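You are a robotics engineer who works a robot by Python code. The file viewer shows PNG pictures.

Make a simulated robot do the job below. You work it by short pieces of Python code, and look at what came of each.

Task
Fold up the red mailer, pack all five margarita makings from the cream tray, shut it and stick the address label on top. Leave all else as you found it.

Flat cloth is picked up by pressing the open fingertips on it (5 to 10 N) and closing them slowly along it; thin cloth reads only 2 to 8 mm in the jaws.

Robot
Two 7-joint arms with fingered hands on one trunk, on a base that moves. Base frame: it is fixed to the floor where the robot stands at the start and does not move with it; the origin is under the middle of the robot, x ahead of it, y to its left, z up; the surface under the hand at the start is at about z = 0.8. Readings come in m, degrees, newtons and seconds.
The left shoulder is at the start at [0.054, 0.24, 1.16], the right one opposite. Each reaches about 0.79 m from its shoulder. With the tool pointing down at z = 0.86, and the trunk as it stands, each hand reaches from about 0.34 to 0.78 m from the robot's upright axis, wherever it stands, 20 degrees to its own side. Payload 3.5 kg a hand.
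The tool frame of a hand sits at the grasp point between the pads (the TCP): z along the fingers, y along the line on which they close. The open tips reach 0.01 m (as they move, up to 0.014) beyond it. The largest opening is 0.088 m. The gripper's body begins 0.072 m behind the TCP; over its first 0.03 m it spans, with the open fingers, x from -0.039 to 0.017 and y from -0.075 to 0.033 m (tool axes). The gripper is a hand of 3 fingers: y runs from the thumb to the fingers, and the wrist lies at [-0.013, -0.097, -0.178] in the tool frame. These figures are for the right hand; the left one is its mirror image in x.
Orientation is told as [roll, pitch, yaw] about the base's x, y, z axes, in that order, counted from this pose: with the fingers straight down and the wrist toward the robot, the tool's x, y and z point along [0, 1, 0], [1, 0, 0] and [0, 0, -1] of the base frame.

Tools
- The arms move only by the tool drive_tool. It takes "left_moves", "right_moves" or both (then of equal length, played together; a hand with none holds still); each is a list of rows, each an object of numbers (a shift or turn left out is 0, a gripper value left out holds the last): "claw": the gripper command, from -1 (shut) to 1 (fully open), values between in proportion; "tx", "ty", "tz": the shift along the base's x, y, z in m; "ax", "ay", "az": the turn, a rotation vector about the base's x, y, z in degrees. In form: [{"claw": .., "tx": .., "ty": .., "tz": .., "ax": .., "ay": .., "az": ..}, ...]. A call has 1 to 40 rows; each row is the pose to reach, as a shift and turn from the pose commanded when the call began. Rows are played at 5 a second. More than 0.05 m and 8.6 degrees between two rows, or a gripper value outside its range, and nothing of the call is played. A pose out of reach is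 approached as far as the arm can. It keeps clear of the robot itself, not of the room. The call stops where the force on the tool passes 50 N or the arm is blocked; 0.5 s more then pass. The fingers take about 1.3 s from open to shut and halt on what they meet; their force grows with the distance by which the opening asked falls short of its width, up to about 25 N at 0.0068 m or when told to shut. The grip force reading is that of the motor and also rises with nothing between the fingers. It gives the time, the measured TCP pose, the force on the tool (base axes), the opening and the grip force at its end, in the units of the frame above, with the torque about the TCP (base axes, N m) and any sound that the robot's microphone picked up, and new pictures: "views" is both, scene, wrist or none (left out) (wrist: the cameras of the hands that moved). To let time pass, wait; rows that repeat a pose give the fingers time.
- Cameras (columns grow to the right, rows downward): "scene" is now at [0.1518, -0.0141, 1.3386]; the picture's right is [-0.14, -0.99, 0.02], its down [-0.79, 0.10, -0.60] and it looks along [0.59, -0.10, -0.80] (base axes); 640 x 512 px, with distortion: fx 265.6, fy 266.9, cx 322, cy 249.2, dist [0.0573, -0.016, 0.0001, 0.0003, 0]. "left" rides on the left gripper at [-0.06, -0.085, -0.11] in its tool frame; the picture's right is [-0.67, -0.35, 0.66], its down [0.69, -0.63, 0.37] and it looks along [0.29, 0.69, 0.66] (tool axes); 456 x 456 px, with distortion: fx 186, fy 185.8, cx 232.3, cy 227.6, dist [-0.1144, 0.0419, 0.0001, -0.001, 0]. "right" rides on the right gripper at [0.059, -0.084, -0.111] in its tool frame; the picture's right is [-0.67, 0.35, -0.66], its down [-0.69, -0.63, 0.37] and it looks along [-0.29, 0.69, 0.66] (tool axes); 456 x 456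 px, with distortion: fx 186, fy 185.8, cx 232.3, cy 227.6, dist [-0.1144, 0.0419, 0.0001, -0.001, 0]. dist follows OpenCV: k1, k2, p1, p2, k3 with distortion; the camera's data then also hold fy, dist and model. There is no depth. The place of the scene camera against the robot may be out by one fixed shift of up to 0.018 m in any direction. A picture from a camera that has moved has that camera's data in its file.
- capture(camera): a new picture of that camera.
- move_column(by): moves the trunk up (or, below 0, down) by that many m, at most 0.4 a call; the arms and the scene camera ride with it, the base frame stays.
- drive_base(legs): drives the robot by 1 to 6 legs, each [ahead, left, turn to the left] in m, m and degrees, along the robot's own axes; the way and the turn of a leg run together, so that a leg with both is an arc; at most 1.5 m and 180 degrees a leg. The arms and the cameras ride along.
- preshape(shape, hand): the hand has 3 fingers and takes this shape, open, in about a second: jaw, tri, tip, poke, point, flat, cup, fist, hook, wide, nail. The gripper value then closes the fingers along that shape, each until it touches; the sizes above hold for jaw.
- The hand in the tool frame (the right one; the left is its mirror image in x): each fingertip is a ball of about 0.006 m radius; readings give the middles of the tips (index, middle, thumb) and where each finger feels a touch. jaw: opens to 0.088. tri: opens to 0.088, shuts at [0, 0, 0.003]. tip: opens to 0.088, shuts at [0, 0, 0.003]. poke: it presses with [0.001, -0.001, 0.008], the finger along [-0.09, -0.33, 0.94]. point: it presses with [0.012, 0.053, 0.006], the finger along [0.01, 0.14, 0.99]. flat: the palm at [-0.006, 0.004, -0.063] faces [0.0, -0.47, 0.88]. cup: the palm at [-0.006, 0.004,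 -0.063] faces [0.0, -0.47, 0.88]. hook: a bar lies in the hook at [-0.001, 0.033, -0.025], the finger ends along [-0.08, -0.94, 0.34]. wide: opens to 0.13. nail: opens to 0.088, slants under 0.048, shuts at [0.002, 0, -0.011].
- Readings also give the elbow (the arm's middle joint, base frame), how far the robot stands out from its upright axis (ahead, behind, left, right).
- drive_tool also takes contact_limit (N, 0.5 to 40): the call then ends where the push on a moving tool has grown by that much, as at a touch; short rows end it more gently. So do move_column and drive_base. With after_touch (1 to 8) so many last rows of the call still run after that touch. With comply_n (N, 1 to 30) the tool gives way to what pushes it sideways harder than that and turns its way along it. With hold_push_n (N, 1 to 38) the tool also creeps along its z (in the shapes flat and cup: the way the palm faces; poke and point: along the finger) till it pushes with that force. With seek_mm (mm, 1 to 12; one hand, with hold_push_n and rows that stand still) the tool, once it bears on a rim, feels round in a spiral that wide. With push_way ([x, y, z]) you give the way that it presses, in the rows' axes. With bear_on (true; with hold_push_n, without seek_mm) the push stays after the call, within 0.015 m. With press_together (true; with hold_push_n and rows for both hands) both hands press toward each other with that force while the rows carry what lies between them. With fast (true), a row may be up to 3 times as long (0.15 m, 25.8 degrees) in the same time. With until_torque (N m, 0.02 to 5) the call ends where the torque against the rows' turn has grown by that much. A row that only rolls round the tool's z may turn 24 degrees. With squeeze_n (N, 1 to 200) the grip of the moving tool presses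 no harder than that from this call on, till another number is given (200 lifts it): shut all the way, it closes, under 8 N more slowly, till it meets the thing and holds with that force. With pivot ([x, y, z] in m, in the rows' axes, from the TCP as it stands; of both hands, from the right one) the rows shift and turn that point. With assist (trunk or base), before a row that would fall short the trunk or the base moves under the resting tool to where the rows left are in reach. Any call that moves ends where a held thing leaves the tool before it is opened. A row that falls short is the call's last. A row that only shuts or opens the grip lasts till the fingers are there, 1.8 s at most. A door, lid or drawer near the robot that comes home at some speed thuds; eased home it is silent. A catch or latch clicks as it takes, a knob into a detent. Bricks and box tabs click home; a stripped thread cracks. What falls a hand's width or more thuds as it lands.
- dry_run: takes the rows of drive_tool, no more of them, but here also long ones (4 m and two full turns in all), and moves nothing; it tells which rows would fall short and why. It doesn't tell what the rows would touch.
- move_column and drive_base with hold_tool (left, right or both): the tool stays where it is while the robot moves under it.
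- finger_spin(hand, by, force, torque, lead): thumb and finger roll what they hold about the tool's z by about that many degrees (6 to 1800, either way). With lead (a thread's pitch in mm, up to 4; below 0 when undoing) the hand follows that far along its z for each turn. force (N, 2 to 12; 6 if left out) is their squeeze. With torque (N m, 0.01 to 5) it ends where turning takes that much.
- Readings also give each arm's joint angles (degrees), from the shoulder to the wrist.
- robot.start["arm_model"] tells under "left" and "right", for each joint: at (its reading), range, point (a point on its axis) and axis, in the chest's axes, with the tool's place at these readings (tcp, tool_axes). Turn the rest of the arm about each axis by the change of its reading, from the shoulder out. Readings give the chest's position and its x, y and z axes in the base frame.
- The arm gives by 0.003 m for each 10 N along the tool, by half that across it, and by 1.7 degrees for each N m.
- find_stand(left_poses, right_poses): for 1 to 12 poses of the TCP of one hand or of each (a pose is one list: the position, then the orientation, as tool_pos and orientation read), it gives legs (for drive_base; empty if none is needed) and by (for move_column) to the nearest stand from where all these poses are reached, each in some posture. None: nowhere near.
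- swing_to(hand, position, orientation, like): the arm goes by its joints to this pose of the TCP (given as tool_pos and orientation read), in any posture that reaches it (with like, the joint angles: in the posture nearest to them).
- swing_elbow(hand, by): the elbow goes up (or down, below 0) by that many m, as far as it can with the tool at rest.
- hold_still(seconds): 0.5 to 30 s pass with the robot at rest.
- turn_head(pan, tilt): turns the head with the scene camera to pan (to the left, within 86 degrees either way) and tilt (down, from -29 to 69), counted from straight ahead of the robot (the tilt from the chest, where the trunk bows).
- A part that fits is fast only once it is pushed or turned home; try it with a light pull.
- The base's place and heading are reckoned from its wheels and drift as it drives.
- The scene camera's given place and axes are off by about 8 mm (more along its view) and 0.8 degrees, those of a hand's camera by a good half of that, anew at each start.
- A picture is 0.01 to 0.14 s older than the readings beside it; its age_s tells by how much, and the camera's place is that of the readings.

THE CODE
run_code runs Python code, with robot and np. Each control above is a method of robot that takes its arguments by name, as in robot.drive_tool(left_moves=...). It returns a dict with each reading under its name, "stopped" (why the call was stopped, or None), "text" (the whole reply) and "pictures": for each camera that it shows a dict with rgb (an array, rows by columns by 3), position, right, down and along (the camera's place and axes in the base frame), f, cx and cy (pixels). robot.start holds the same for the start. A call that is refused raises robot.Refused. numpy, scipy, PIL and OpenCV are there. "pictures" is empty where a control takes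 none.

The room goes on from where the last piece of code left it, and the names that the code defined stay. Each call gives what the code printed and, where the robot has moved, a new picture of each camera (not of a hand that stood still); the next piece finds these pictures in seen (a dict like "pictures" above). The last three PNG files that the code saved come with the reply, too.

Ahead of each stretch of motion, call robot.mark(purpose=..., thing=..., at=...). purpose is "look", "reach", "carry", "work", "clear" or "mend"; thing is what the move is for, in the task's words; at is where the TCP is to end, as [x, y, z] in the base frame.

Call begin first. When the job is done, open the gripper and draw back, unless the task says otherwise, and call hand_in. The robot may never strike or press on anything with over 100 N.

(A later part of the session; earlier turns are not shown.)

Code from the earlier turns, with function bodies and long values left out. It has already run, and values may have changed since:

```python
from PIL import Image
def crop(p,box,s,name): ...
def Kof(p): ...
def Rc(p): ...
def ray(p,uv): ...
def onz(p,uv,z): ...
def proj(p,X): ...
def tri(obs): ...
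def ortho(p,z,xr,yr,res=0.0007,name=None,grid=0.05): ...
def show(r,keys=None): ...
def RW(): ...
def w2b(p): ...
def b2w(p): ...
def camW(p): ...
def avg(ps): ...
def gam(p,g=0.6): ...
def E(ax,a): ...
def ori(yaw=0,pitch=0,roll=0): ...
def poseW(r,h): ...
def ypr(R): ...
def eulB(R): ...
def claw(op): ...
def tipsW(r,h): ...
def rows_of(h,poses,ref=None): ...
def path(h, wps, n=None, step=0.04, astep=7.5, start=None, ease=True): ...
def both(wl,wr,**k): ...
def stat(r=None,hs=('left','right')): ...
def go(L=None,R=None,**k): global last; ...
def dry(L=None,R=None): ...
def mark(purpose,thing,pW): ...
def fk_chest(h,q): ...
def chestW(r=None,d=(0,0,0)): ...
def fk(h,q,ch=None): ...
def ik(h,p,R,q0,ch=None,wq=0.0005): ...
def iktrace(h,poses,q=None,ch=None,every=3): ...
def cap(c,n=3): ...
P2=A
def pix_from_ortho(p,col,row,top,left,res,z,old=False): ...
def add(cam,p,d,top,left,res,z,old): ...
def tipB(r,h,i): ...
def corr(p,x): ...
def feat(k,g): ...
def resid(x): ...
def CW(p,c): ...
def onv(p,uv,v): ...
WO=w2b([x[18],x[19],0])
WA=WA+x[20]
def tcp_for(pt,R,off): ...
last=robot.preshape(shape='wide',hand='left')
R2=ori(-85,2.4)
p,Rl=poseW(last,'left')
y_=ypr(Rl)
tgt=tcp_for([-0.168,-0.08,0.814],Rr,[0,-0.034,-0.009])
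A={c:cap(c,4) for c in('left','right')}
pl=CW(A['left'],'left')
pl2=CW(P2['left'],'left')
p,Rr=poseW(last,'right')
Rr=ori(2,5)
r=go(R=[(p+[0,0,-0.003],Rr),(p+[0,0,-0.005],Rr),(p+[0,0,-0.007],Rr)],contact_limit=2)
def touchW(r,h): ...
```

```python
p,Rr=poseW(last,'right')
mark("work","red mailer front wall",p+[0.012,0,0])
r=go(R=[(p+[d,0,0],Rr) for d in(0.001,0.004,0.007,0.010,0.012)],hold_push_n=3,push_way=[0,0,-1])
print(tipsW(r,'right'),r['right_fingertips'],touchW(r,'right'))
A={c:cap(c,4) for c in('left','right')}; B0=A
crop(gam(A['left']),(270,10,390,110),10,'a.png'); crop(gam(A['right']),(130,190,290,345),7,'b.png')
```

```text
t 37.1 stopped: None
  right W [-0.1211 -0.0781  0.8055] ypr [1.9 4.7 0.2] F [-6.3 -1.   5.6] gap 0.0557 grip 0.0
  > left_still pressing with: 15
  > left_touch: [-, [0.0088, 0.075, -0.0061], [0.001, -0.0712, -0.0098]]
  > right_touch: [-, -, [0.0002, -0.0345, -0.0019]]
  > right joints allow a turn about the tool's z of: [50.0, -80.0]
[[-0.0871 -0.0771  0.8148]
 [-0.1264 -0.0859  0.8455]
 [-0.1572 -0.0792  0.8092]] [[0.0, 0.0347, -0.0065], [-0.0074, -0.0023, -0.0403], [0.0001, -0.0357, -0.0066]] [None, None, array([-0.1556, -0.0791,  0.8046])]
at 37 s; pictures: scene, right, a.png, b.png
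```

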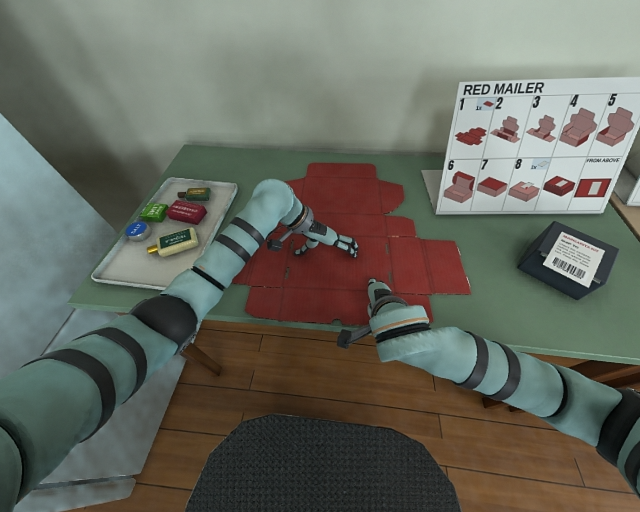

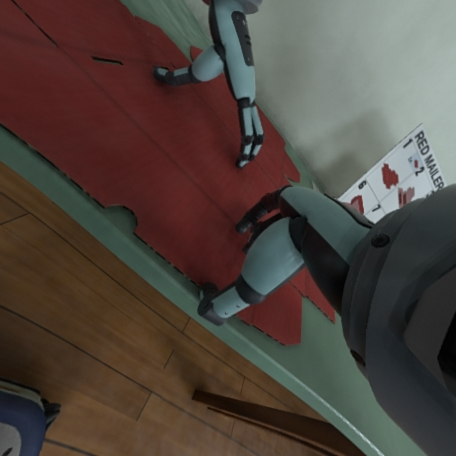

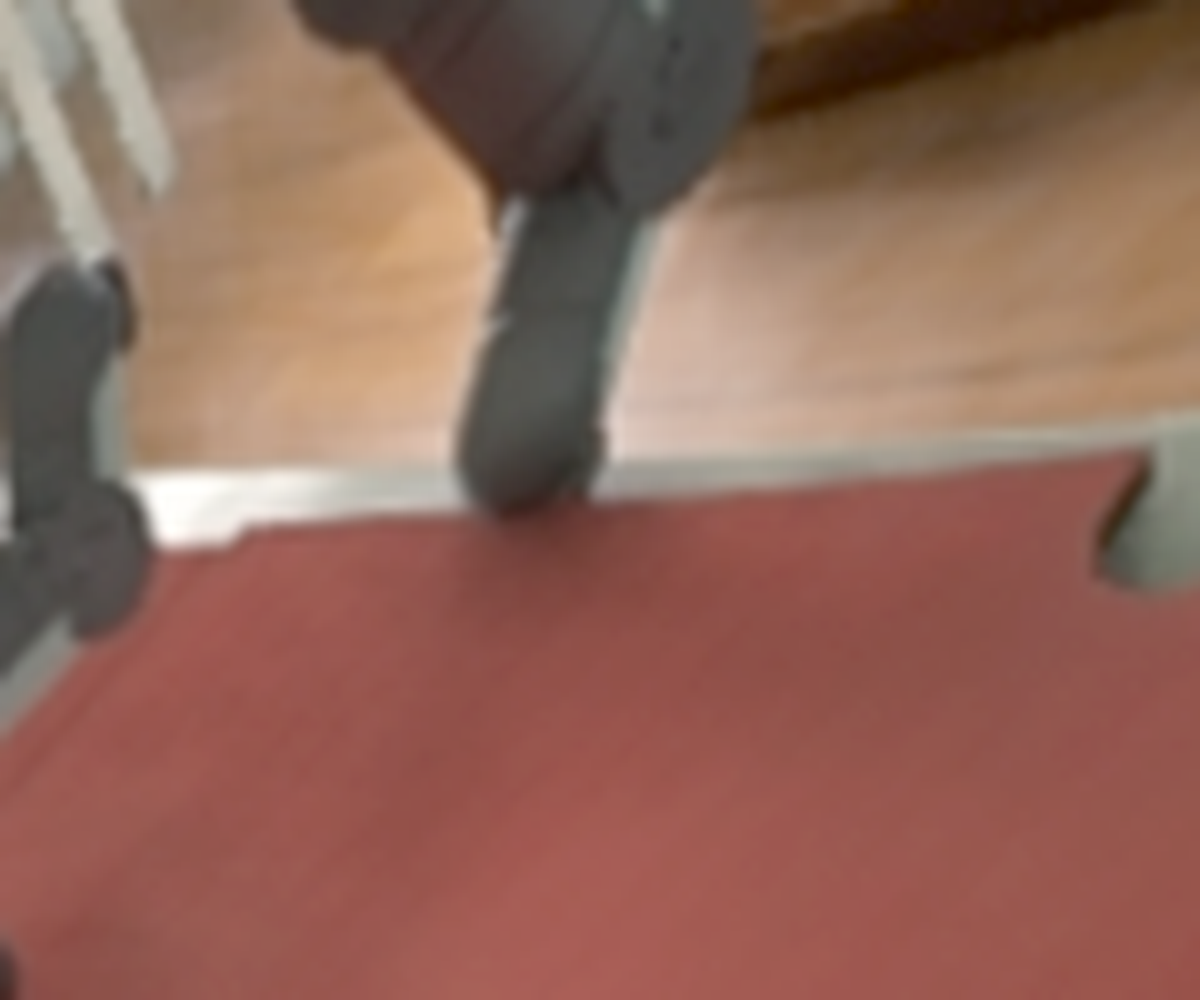

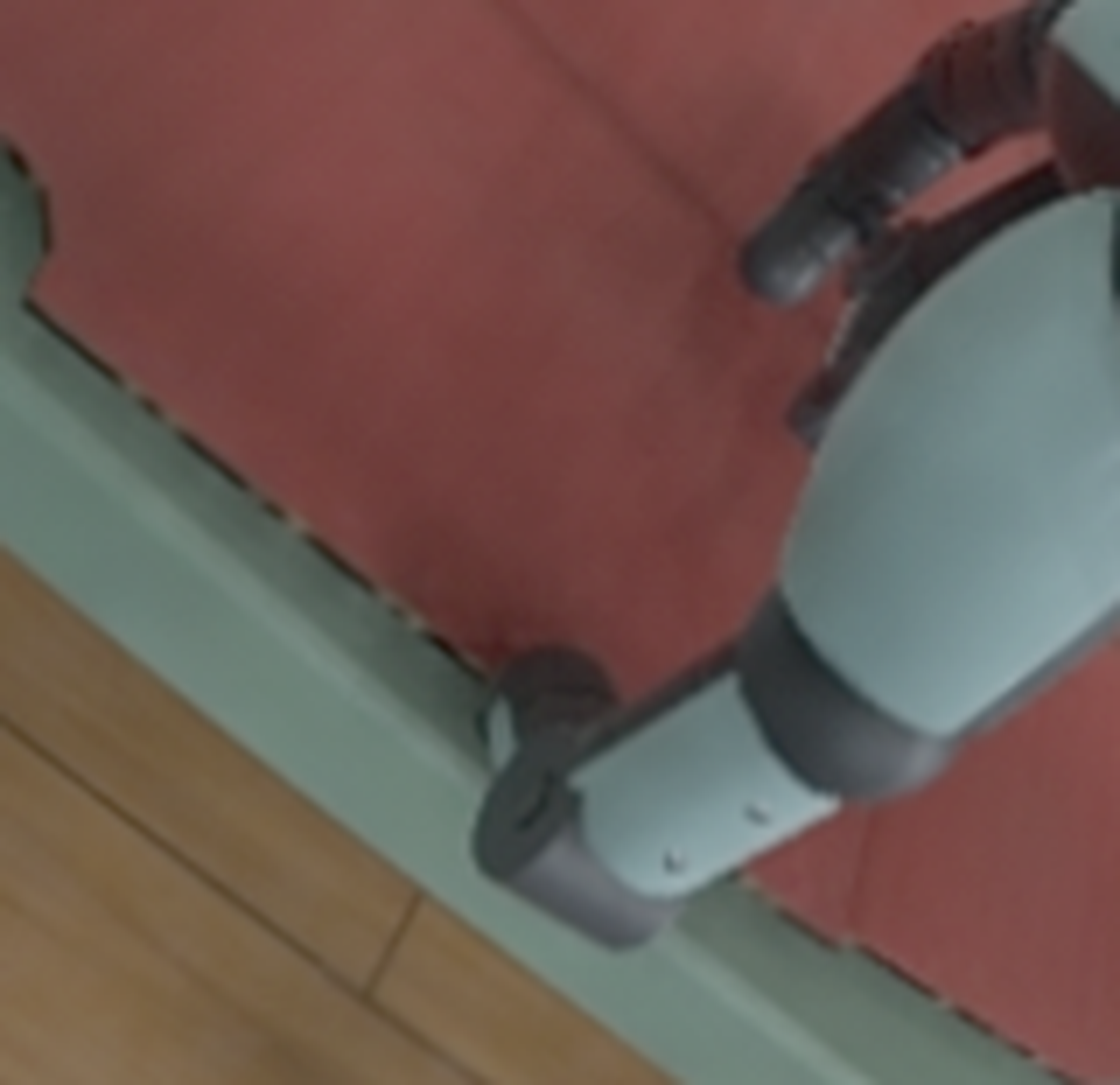

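```python
p,Rr=poseW(last,'right')
r=go(R=[(p+[0.0003,0,0.003],Rr),(p+[0.0008,0,0.007],Rr)])
print(tipsW(r,'right'),r['right_fingertips'],touchW(r,'right'))
A={c:cap(c,4) for c in('left','right')}
crop(gam(A['left']),(270,10,390,110),10,'a.png'); crop(gam(A['right']),(130,190,290,345),7,'b.png')
```

```text
t 38.0 stopped: None
  right W [-0.1193 -0.08    0.8084] ypr [1.9 4.9 0.3] F [-5.8 -1.  -0.4] gap 0.0558 grip 0.0
  > left_still pressing with: 15
  > left_touch: [-, [0.0075, 0.0751, -0.0057], [-0.0004, -0.0713, -0.01]]
  > right_touch: [-, -, [-0.0045, -0.0343, 0.0007]]
  > right joints allow a turn about the tool's z of: [50.0, -80.0]
[[-0.0853 -0.0789  0.8178]
 [-0.1248 -0.0878  0.8483]
 [-0.1546 -0.0812  0.8117]] [[0.0, 0.0347, -0.0065], [-0.0074, -0.0023, -0.0403], [0.0, -0.0349, -0.0063]] [None, None, array([-0.1533, -0.0856,  0.8047])]
at 38 s; pictures: scene, right, a.png, b.png
```

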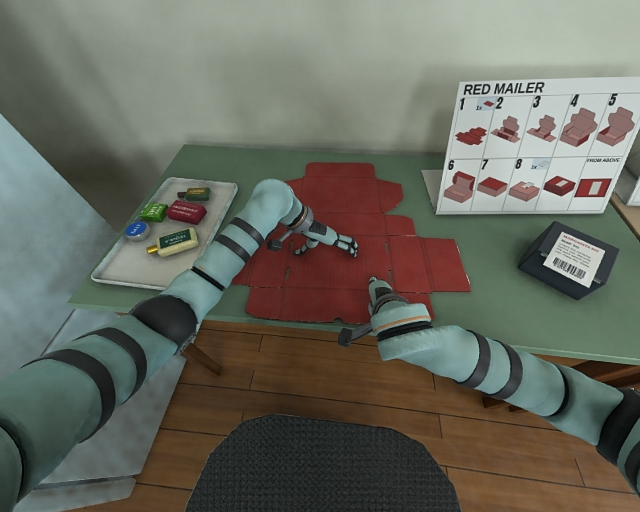

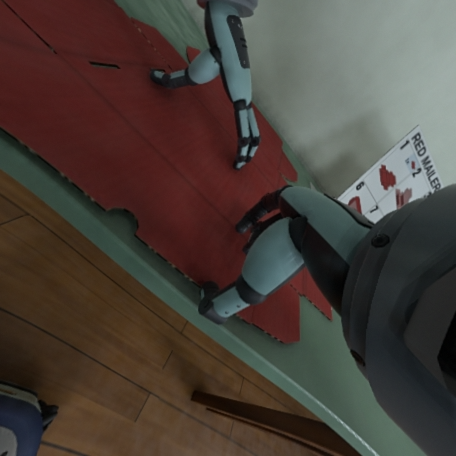

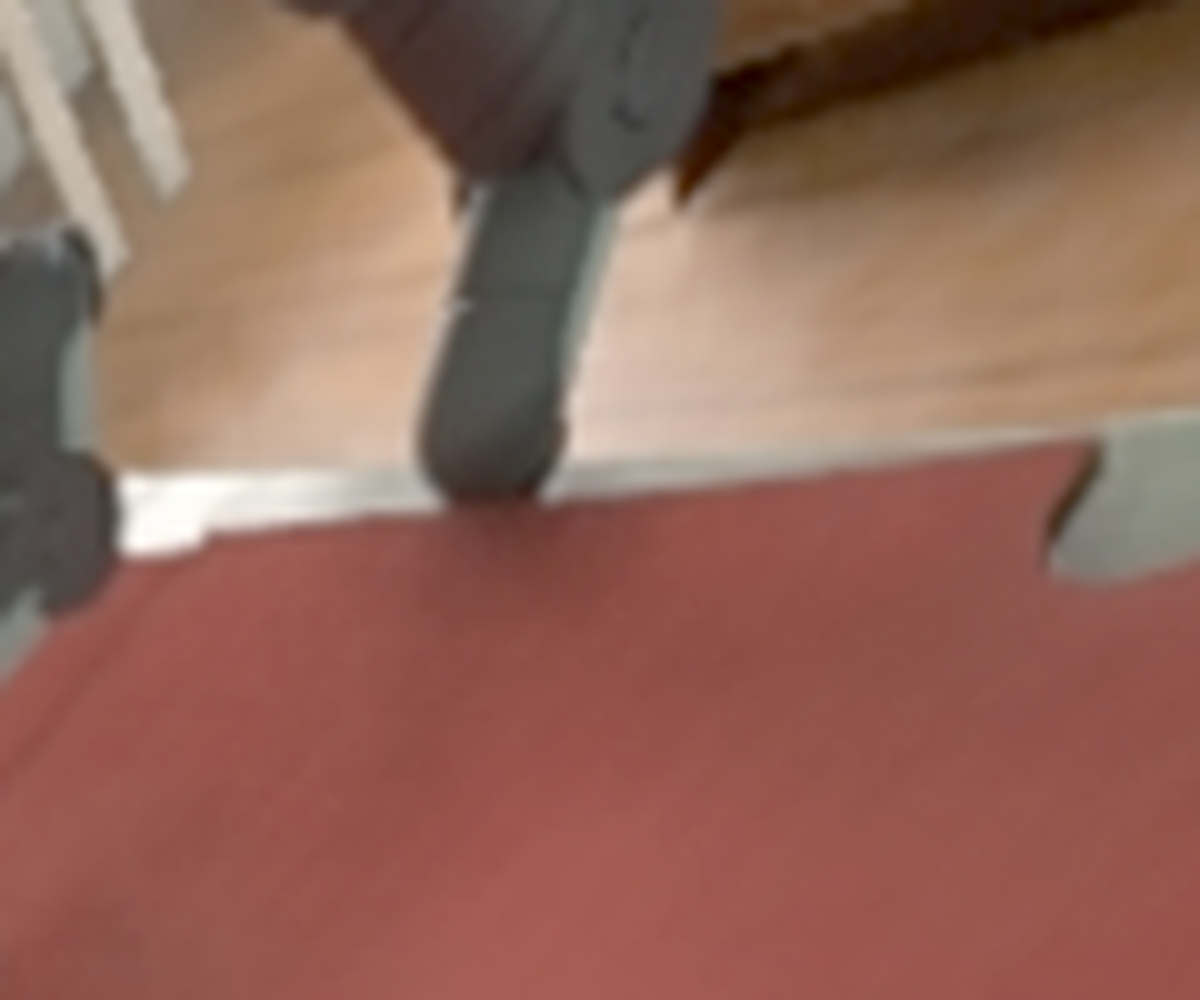

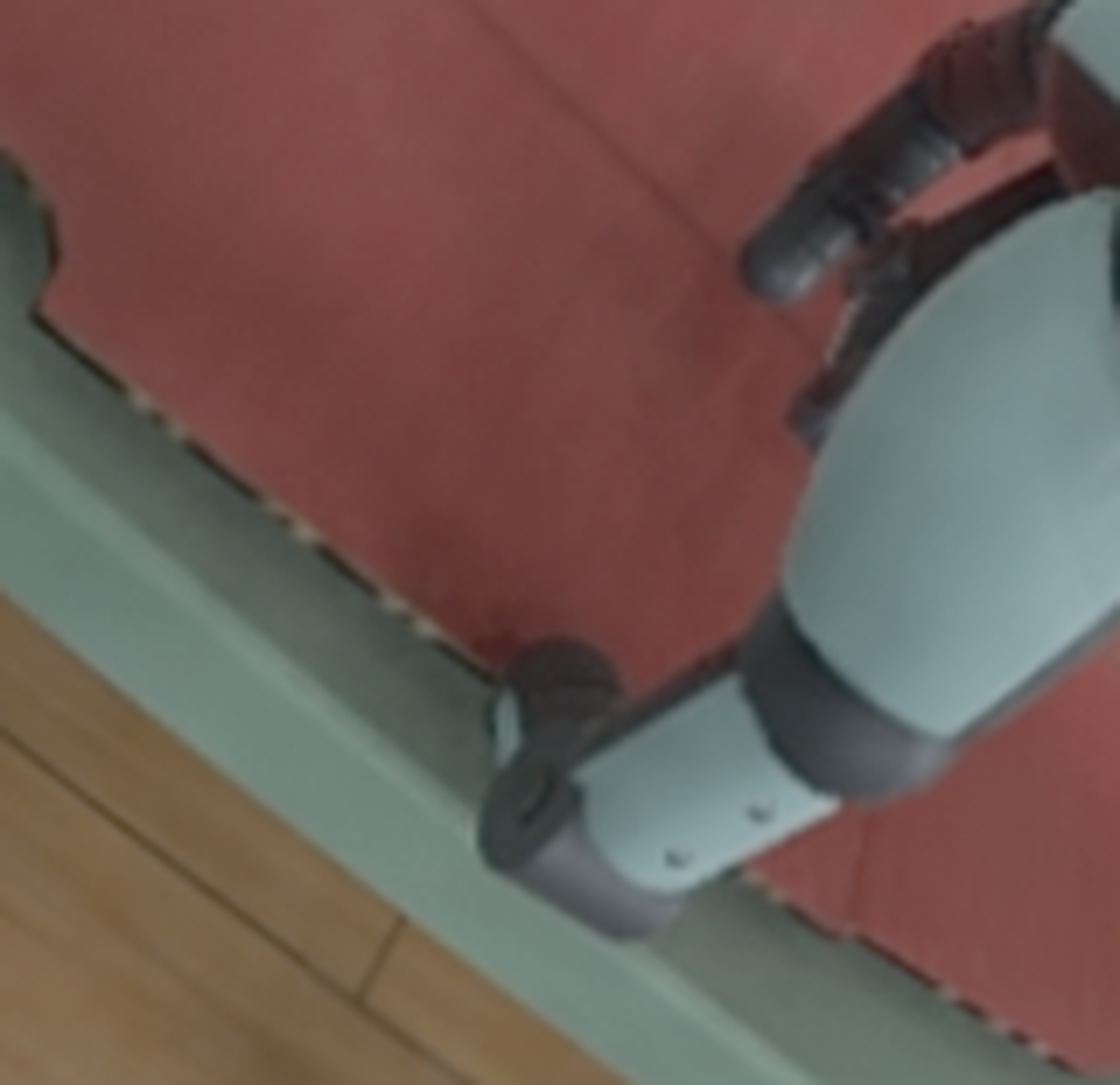

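```python
p,Rr=poseW(last,'right'); Rw=0.079; a0=2.5
def arcd(a,Rw,a0): 
    a,a0=np.radians([a,a0]); return np.array([Rw*(np.cos(a0)-np.cos(a)),0,Rw*(np.sin(a)-np.sin(a0))])
ws=[]
for a in(6,11,17,24,31,38,45,51,55):
    t=np.radians(a); pre=0.0028*(np.array([np.cos(t),0,-np.sin(t)])-np.array([1,0,0]))+0.001*(a/55)*np.array([np.cos(t),0,-np.sin(t)])
    ws.append((p+arcd(a,Rw,a0)+pre,Rr))
mark("work","red mailer front wall",ws[-1][0])
r=go(R=ws)
print(tipsW(r,'right'),r['right_fingertips'],touchW(r,'right'))
```

```text
t 40.2 stopped: None
  right W [-0.086  -0.0799  0.8681] ypr [1.9 4.9 0.3] F [-0.2  0.1  0.3] gap 0.0557 grip 0.1
  > left_still pressing with: 15
  > left_touch: [-, [0.0078, 0.073, -0.0063], [0.0002, -0.0712, -0.0089]]
  > right joints allow a turn about the tool's z of: [50.0, -320.0]
[[-0.052  -0.0788  0.8775]
 [-0.0915 -0.0877  0.908 ]
 [-0.1213 -0.081   0.8714]] [[0.0, 0.0347, -0.0065], [-0.0074, -0.0023, -0.0403], [0.0, -0.0349, -0.0063]] None
at 40 s; pictures: scene, right
```

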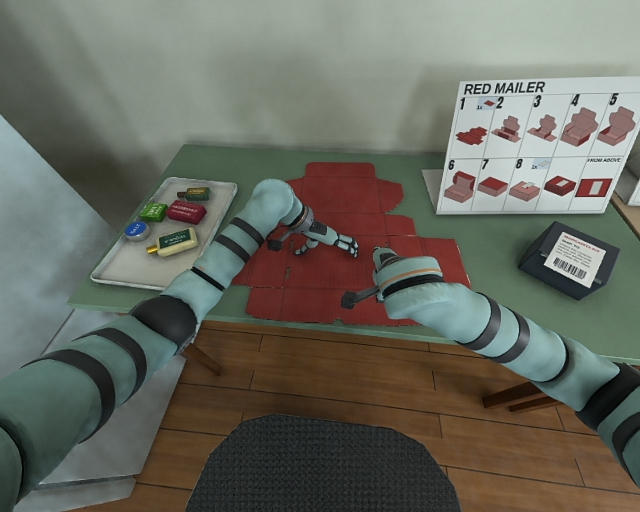

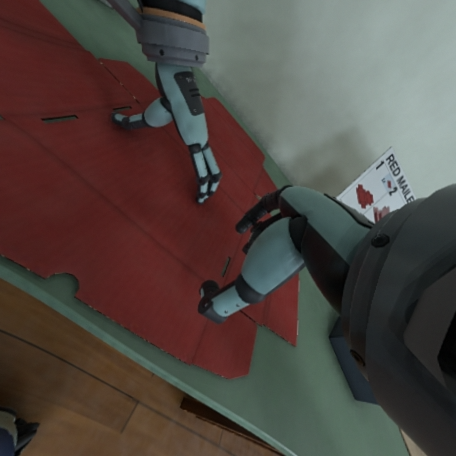

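```python
A={c:cap(c,4) for c in('left','right','scene')}
crop(gam(A['left']),(150,20,456,200),4,'a.png')
a=ortho(CW(A['right'],'right'),0.8025,(-0.2,-0.04),(-0.24,0.2),0.0004,grid=0.02); b=ortho(CW(A['left'],'left'),0.8025,(-0.2,-0.04),(-0.24,0.2),0.0004,grid=0.02); c=ortho(CW(A['scene'],'scene'),0.8025,(-0.2,-0.04),(-0.24,0.2),0.0004,grid=0.02)
Image.fromarray(np.vstack([a,b,c])).save('b.png')
```

```text
at 40 s; pictures: a.png, b.png
```

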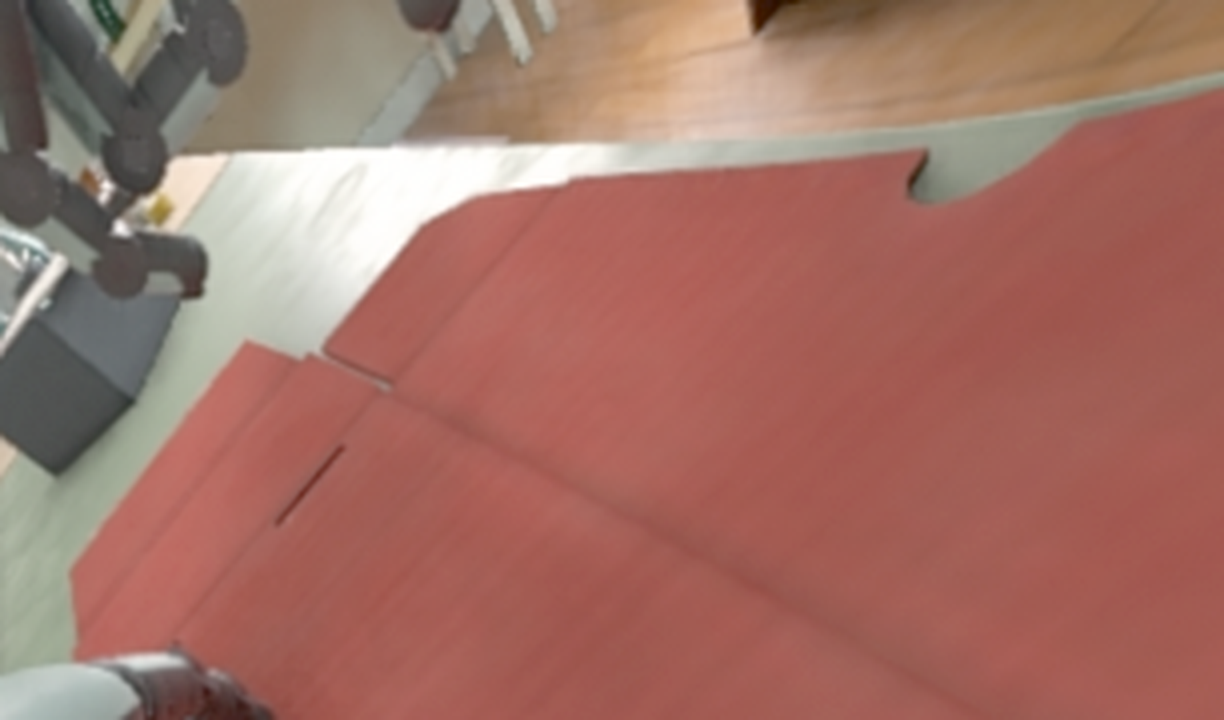

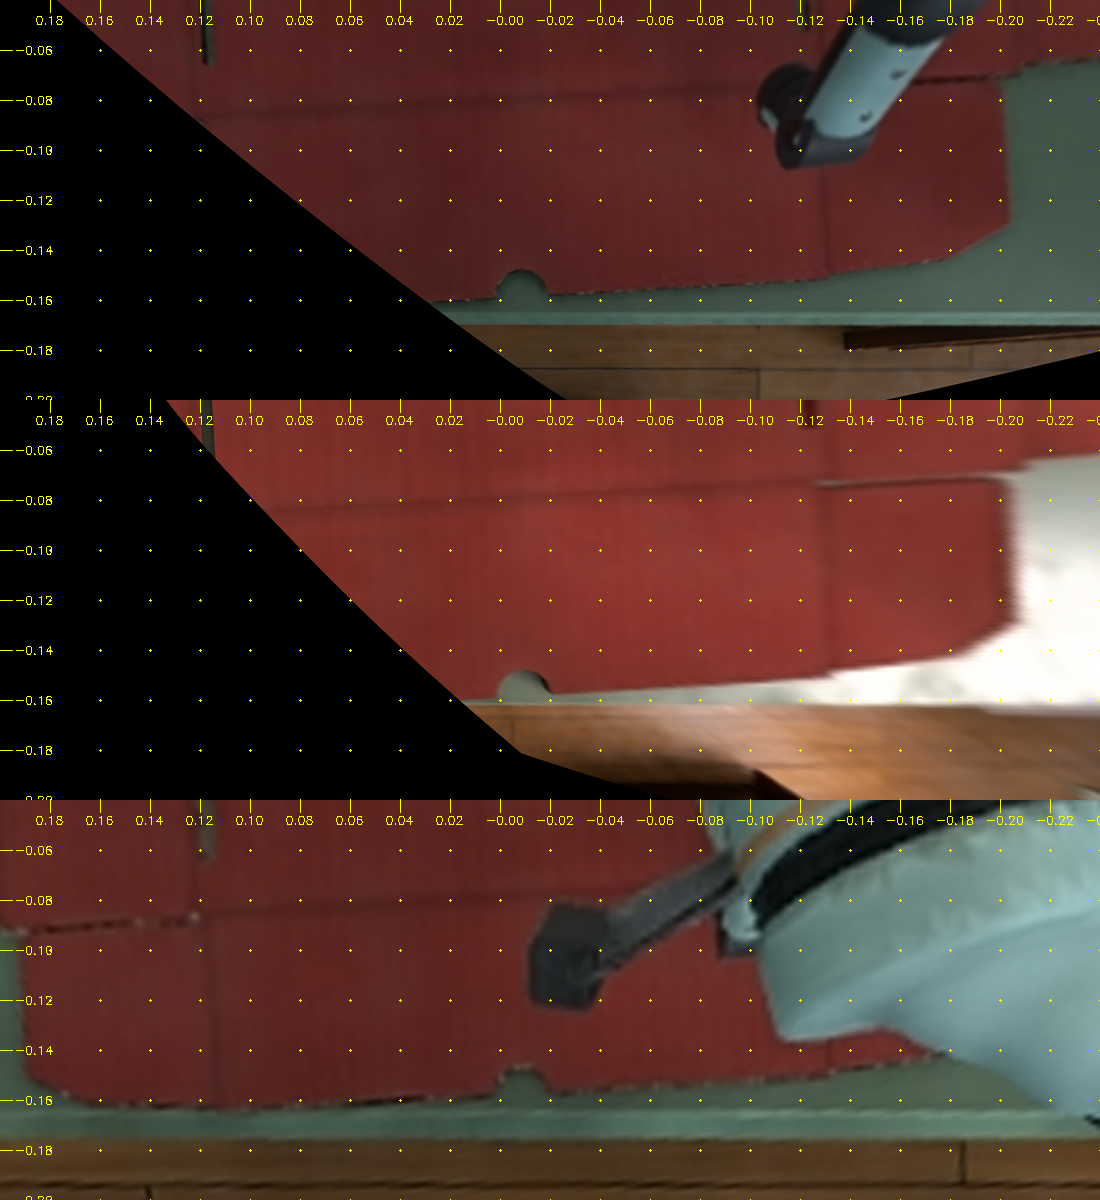

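```python
IX=np.array([0,0.0347,-0.0065]); Rr=ori(0,-5)
tgt=tcp_for([0.099,-0.236,0.812],Rr,IX)
mark("mend","red mailer",tgt)
R=path('right',[(tgt+[-0.03,0.02,0.025],Rr),(tgt,Rr)]); dry(R=R)
r=go(R=R); print(tipsW(r,'right'))
A={c:cap(c,2) for c in('right','scene')}
ortho(CW(A['scene'],'scene'),0.8025,(-0.22,0.40),(-0.33,0.33),0.0006,'a.png',grid=0.02);
```

```text
every row is in reach
right fingertips at the last pose, as now bent (base frame): [[0.597, -0.1, 0.812], [0.563, -0.104, 0.848], [0.529, -0.091, 0.818]]
t 42.8 stopped: None
  right W [ 0.0649 -0.2337  0.8103] ypr [ 0.4 -5.2 -0.1] F [ 0.1 -0.5  0.5] gap 0.0557 grip 0.0
  > left_still pressing with: 15
  > left_touch: [-, [0.0082, 0.0737, -0.0051], [-0.0008, -0.071, -0.0089]]
  > right joints allow a turn about the tool's z of: [110.0, -90.0]
[[ 0.1001 -0.2334  0.8136]
 [ 0.0663 -0.241   0.8507]
 [ 0.0307 -0.2339  0.8197]]
at 43 s; pictures: scene, right, a.png
```

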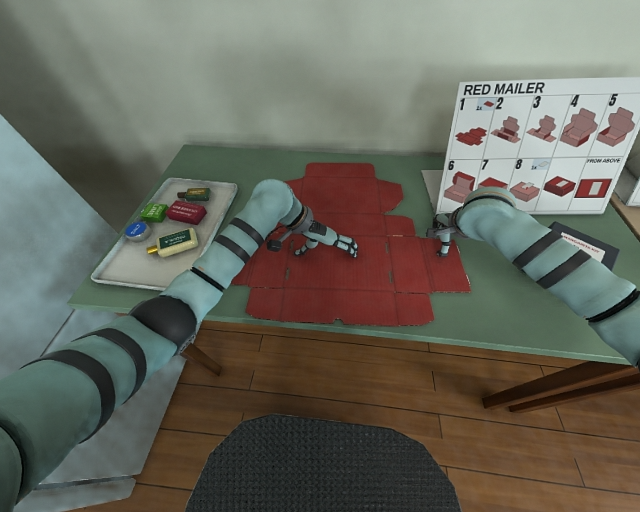

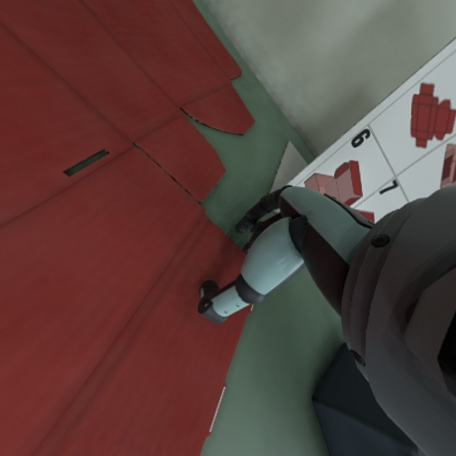

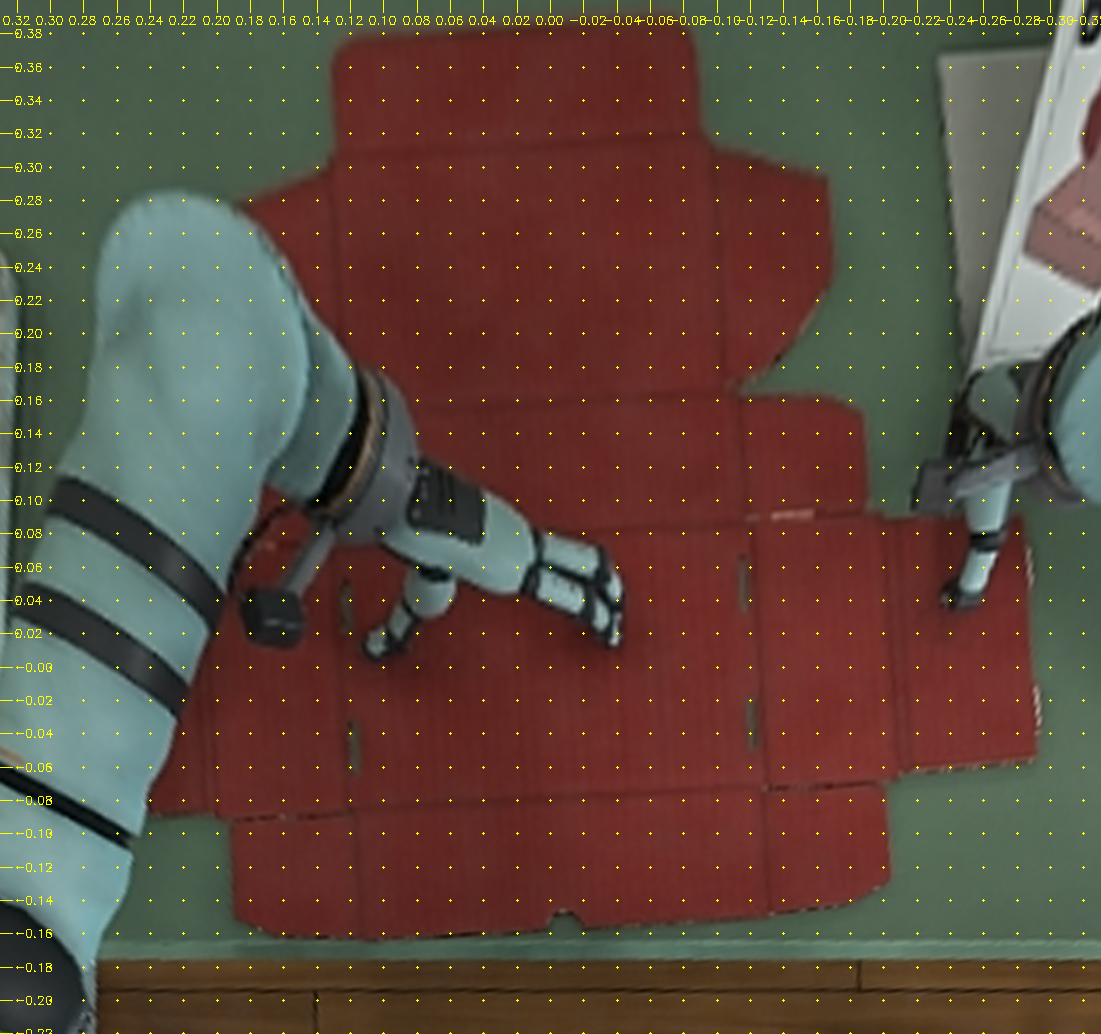

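```python
p,Rr=poseW(last,'right')
mark("mend","red mailer",p+[-0.068,-0.009,-0.005])
r=go(R=[(p+[0,0,-0.004],Rr),(p+[-0.002,0,-0.005],Rr),(p+[-0.004,0,-0.005],Rr)]+[(p+[-0.068*f,-0.009*f,-0.005],Rr) for f in(0.15,0.3,0.48,0.66,0.84,0.95,1)],hold_push_n=3,push_way=[0,0,-1])
print(tipsW(r,'right'),touchW(r,'right'))
A={c:cap(c,2) for c in('right','scene')}
ortho(CW(A['scene'],'scene'),0.8025,(-0.22,0.40),(-0.33,0.33),0.0006,'a.png',grid=0.02);
```

```text
t 45.3 stopped: None
  right W [-0.0036 -0.2413  0.8048] ypr [ 0.5 -4.9 -0.1] F [5.1 0.2 2.6] gap 0.0563 grip 0.1
  > left_still pressing with: 15
  > left_touch: [-, [0.0082, 0.0762, -0.0057], [-0.0019, -0.0712, -0.0094]]
  > right_touch: [[0.002, 0.0348, -0.0003], -, -]
  > right joints allow a turn about the tool's z of: [120.0, -280.0]
[[ 0.0309 -0.2412  0.8078]
 [-0.0024 -0.2486  0.8452]
 [-0.0378 -0.2416  0.8141]] [array([ 0.0311, -0.239 ,  0.8021]), None, None]
at 45 s; pictures: scene, right, a.png
```

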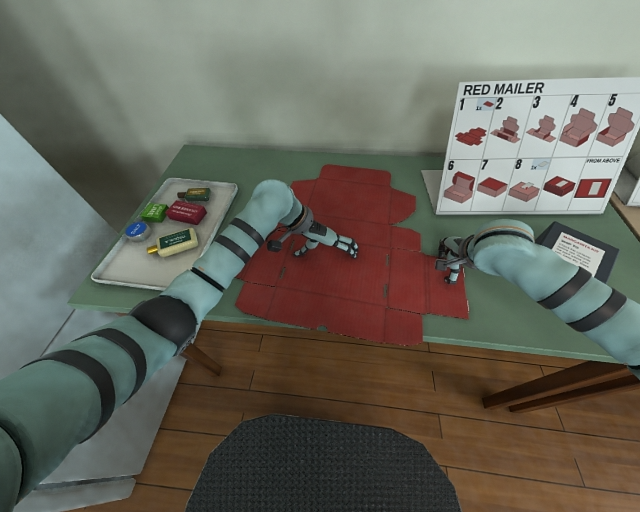

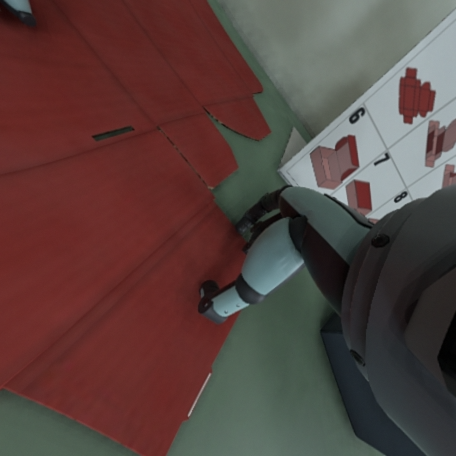

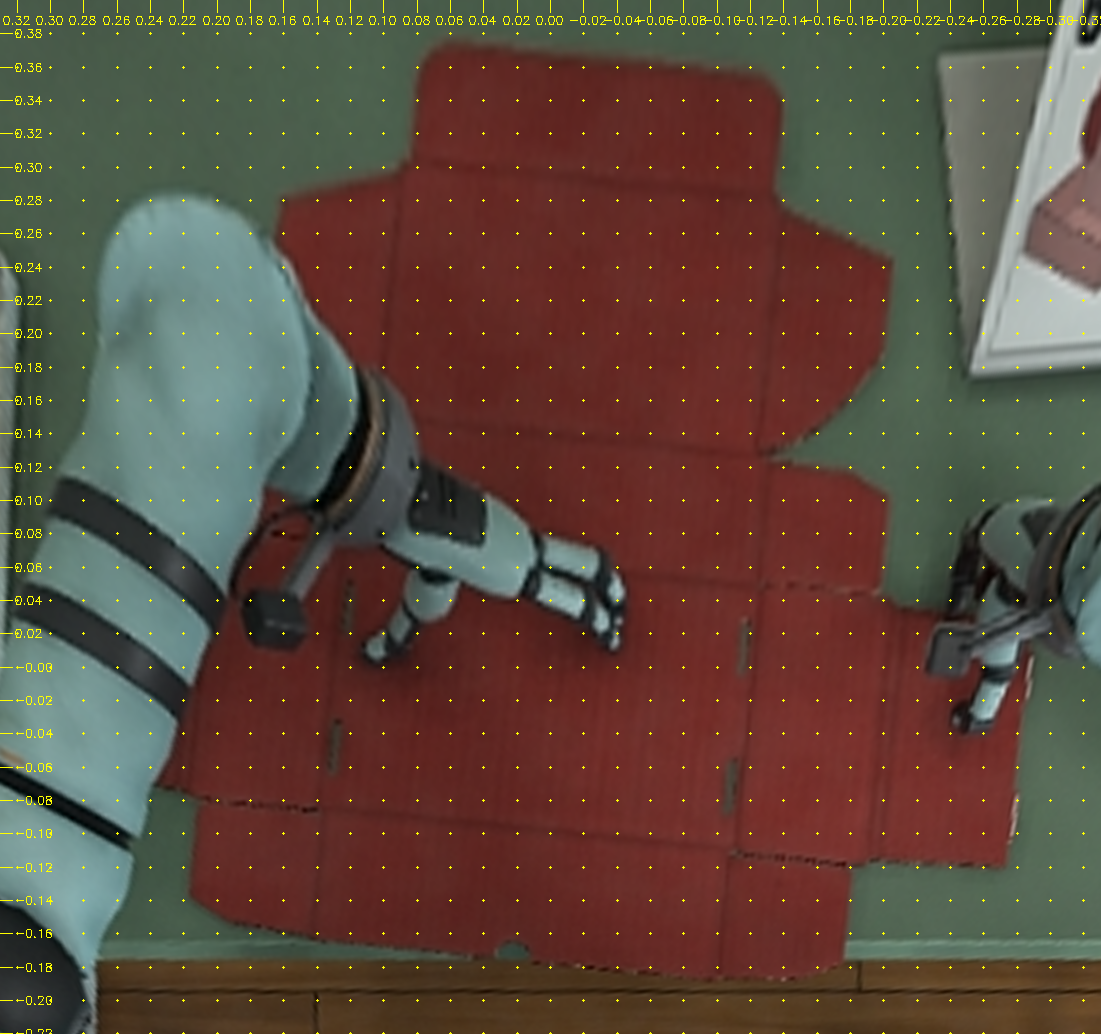

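```python
WO0=WO.copy(); WA0=WA
def setframe(du,dv,da):
    global WO,WA
    WO=w2b([du,dv,0]); WA=WA+da; print('frame',WO,WA)
def T2W(p):  # table frame -> current frame
    return b2w(np.array(p,float)@E('z',WA0).T+WO0)
setframe(-0.018,0.0065,-5.7)
print(T2W([-0.166,-0.05,0.8]),T2W([-0.166,-0.1,0.8])); stat()
TH=np.array([0.0007,-0.0266,-0.0112])
p,R_=poseW(last,'right'); Rr=ori(5,24)
g1=tcp_for([-0.174,-0.095,0.793],Rr,TH)
R=path('right',[(p+[0.004,0,0.018],R_,claw(0.04)),(tcp_for([-0.165,-0.11,0.835],Rr,TH),ori(5,20)),(g1+[0,0,0.012],Rr),(g1,Rr)]); print(len(R)); dry(R=R); iktrace('right',R,every=2)
```

```text
frame [0.5142 0.1543 0.    ] -13.557544216761343
[-0.1417 -0.0709  0.8   ] [-0.1367 -0.1207  0.8   ]
t 45.3 stopped: None
  left W [0.0262 0.0296 0.7959] ypr [-80.4   1.3   0.1] F [-3.1  1.  17.3] gap 0.1299 grip 0.1
  right W [ 0.039  -0.2452  0.8048] ypr [ 6.2 -4.9 -0.1] F [5.1 0.7 2.6] gap 0.0563 grip 0.1
  > left_still pressing with: 15
  > left_touch: [-, [0.0082, 0.0762, -0.0057], [-0.0019, -0.0712, -0.0094]]
  > right_touch: [[0.002, 0.0348, -0.0003], -, -]
  > right joints allow a turn about the tool's z of: [120.0, -280.0]
10
every row is in reach
right fingertips at the last pose, as now bent (base frame): [[0.38, 0.092, 0.812], [0.332, 0.091, 0.828], [0.317, 0.101, 0.785]]
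   right 0 [ 0.043 -0.245  0.823] [ 37.  50. -38. 105.  59. -87.  74.] err 0.0 0.0 elbow [-0.23 -0.48  1.  ]
   right 2 [ 0.009 -0.223  0.83 ] [ 31.  49. -38. 116.  48. -90.  83.] err 0.0 0.0 elbow [-0.26 -0.48  0.98]
   right 4 [-0.06  -0.174  0.834] [  24.   41.  -44.  130.   32. -102.   94.] err 0.0 0.0 elbow [-0.29 -0.46  0.94]
   right 6 [-0.123 -0.123  0.835] [  18.   31.  -56.  135.   12. -111.  100.] err 0.0 0.0 elbow [-0.33 -0.42  0.9 ]
   right 8 [-0.145 -0.093  0.807] [  18.   28.  -68.  127.   -5. -108.  108.] err 0.0 0.0 elbow [-0.33 -0.4   0.89]
   right 9 [-0.145 -0.093  0.794] [  18.   28.  -69.  125.   -6. -106.  110.] err 0.0 0.0 elbow [-0.33 -0.4   0.89]
at 45 s; pictures: scene
```

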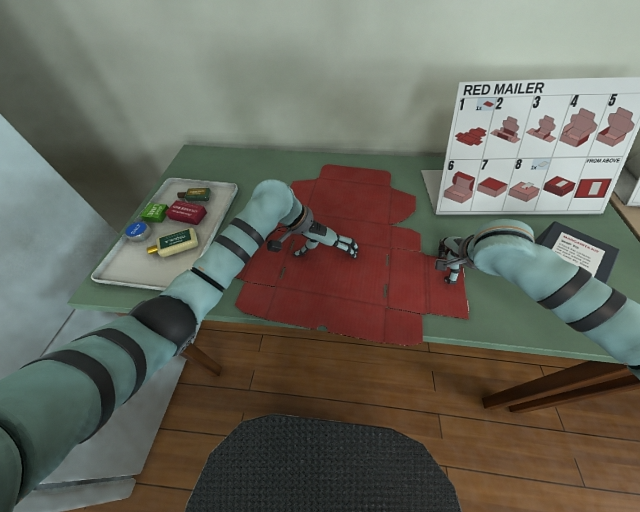

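```python
mark("reach","red mailer front wall",g1)
r=go(R=R); print(tipsW(r,'right'),r['right_fingertips'])
A={c:cap(c,3) for c in('right','scene')}
crop(gam(A['right']),(100,170,320,365),5,'a.png')
```

```text
t 48.3 stopped: None
  right W [-0.1475 -0.0936  0.7942] ypr [ 4.7 23.5  0. ] F [0.1 1.6 0.2] gap 0.0561 grip 0.1
  > left_still pressing with: 15
  > left_touch: [-, [0.0079, 0.0748, -0.0061], [-0.0007, -0.0707, -0.009]]
  > right joints allow a turn about the tool's z of: [50.0, -160.0]
[[-0.1186 -0.0915  0.8132]
 [-0.165  -0.1025  0.8302]
 [-0.1819 -0.0964  0.7861]] [[-0.0002, 0.0341, -0.0059], [-0.0074, -0.0023, -0.0403], [0.0, -0.0349, -0.0063]]
at 48 s; pictures: scene, right, a.png
```

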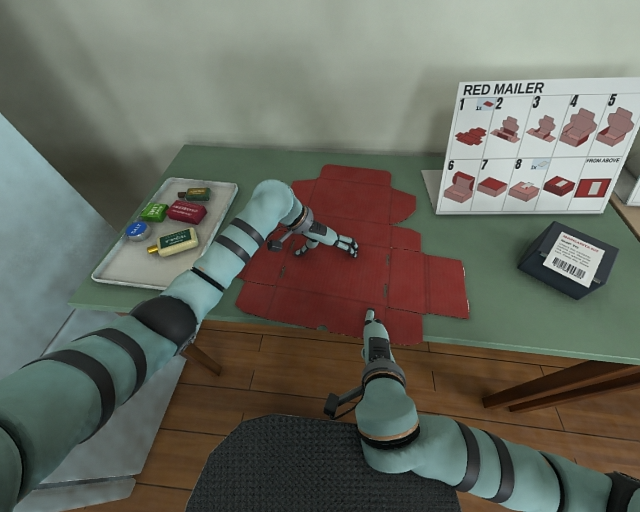

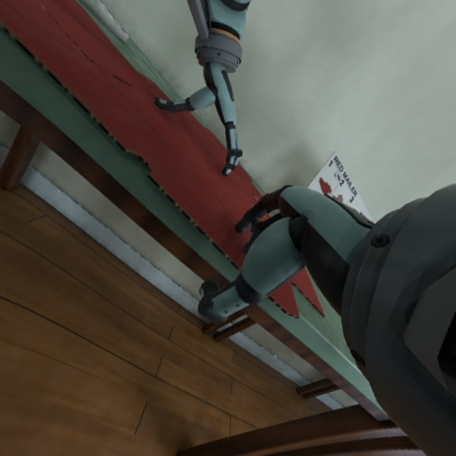

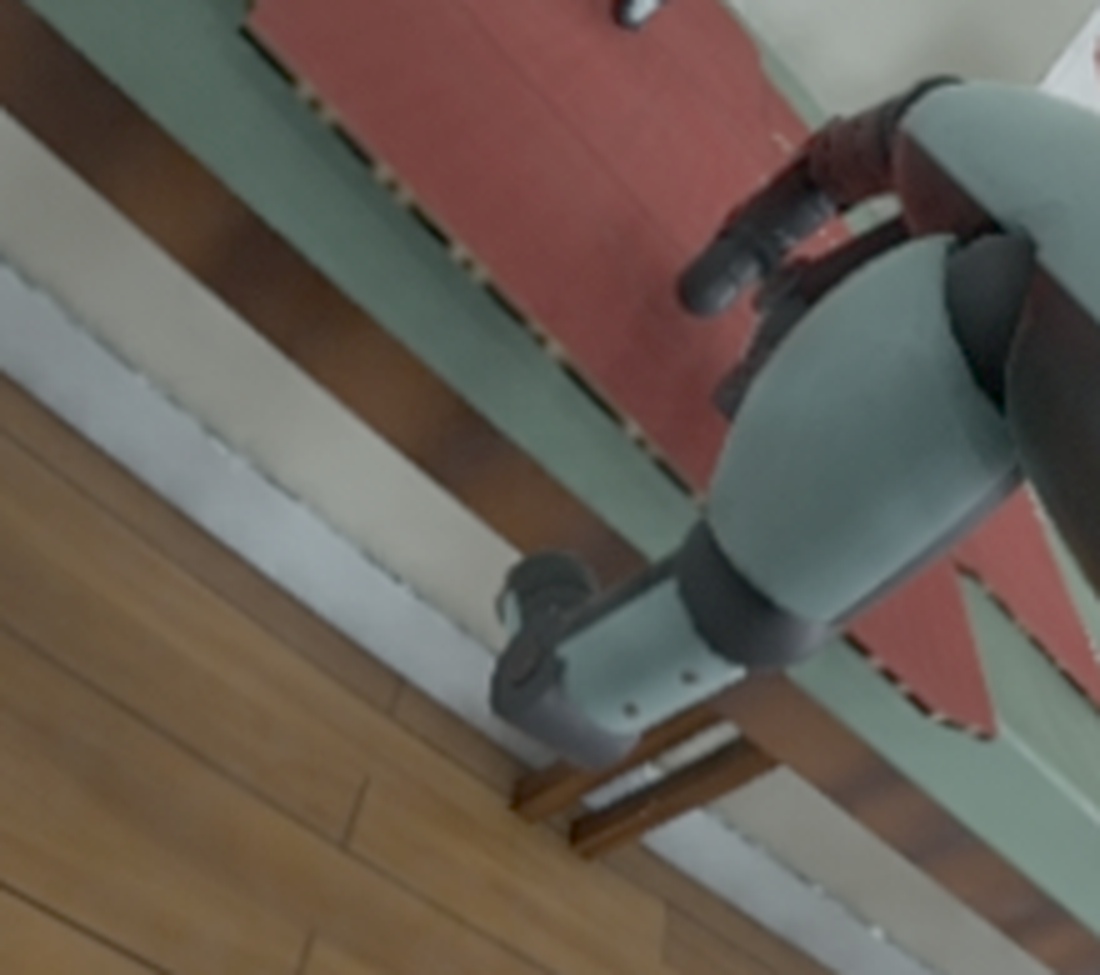

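```python
_path=path
def path(h,wps,**k):
    w2=[];c=None
    for w in wps:
        if len(w)>2 and w[2] is not None: c=w[2]
        w2.append((w[0],w[1],c))
    return _path(h,w2,**k)
def wallpt(H,a,r,off,sgn=1):  # front wall: hinge H(u,z); returns (u,z)
    t=np.radians(a); return np.array([H[0]+sgn*(-r*np.cos(t)-off*np.sin(t)),H[1]+r*np.sin(t)-off*np.cos(t)])
Hf=(-0.079,0.801); c40=claw(0.04)
ws=[(tcp_for([-0.172,-0.095,0.7925],Rr,TH),Rr,c40),(tcp_for([-0.163,-0.095,0.792],Rr,TH),Rr,c40),(tcp_for([-0.154,-0.095,0.792],Rr,TH),Rr,c40)]
for a,rr in((5,0.074),(13,0.072),(23,0.07),(35,0.069),(48,0.068),(61,0.068),(74,0.068),(87,0.068),(98,0.068),(107,0.068),(112,0.068)):
    u,z=wallpt(Hf,a,rr,0.0078); R_=ori(5,24-20*a/112); ws.append((tcp_for([u,-0.095,z],R_,TH),R_,c40))
dry(R=ws)
mark("work","red mailer front wall",ws[-1][0])
r=go(R=ws); print(tipsW(r,'right'),touchW(r,'right'))
```

```text
every row is in reach
right fingertips at the last pose, as now bent (base frame): [[0.496, 0.065, 0.865], [0.455, 0.063, 0.896], [0.428, 0.075, 0.861]]
t 51.6 stopped: None
  right W [-0.0304 -0.0958  0.857 ] ypr [5.5 4.3 0.3] F [-2.8 -0.8  1. ] gap 0.041 grip 0.1
  > left_still pressing with: 15
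  > left_touch: [-, [0.0083, 0.0728, -0.0055], [0.0009, -0.0697, -0.008]]
  > right_touch: [-, -, [0.0011, -0.0214, -0.0058]]
  > right joints allow a turn about the tool's z of: [50.0, -310.0]
[[-0.0073 -0.0928  0.8693]
 [-0.0349 -0.1039  0.897 ]
 [-0.0575 -0.0962  0.8677]] [None, None, array([-0.0522, -0.0969,  0.8612])]
at 52 s; pictures: scene, right
```

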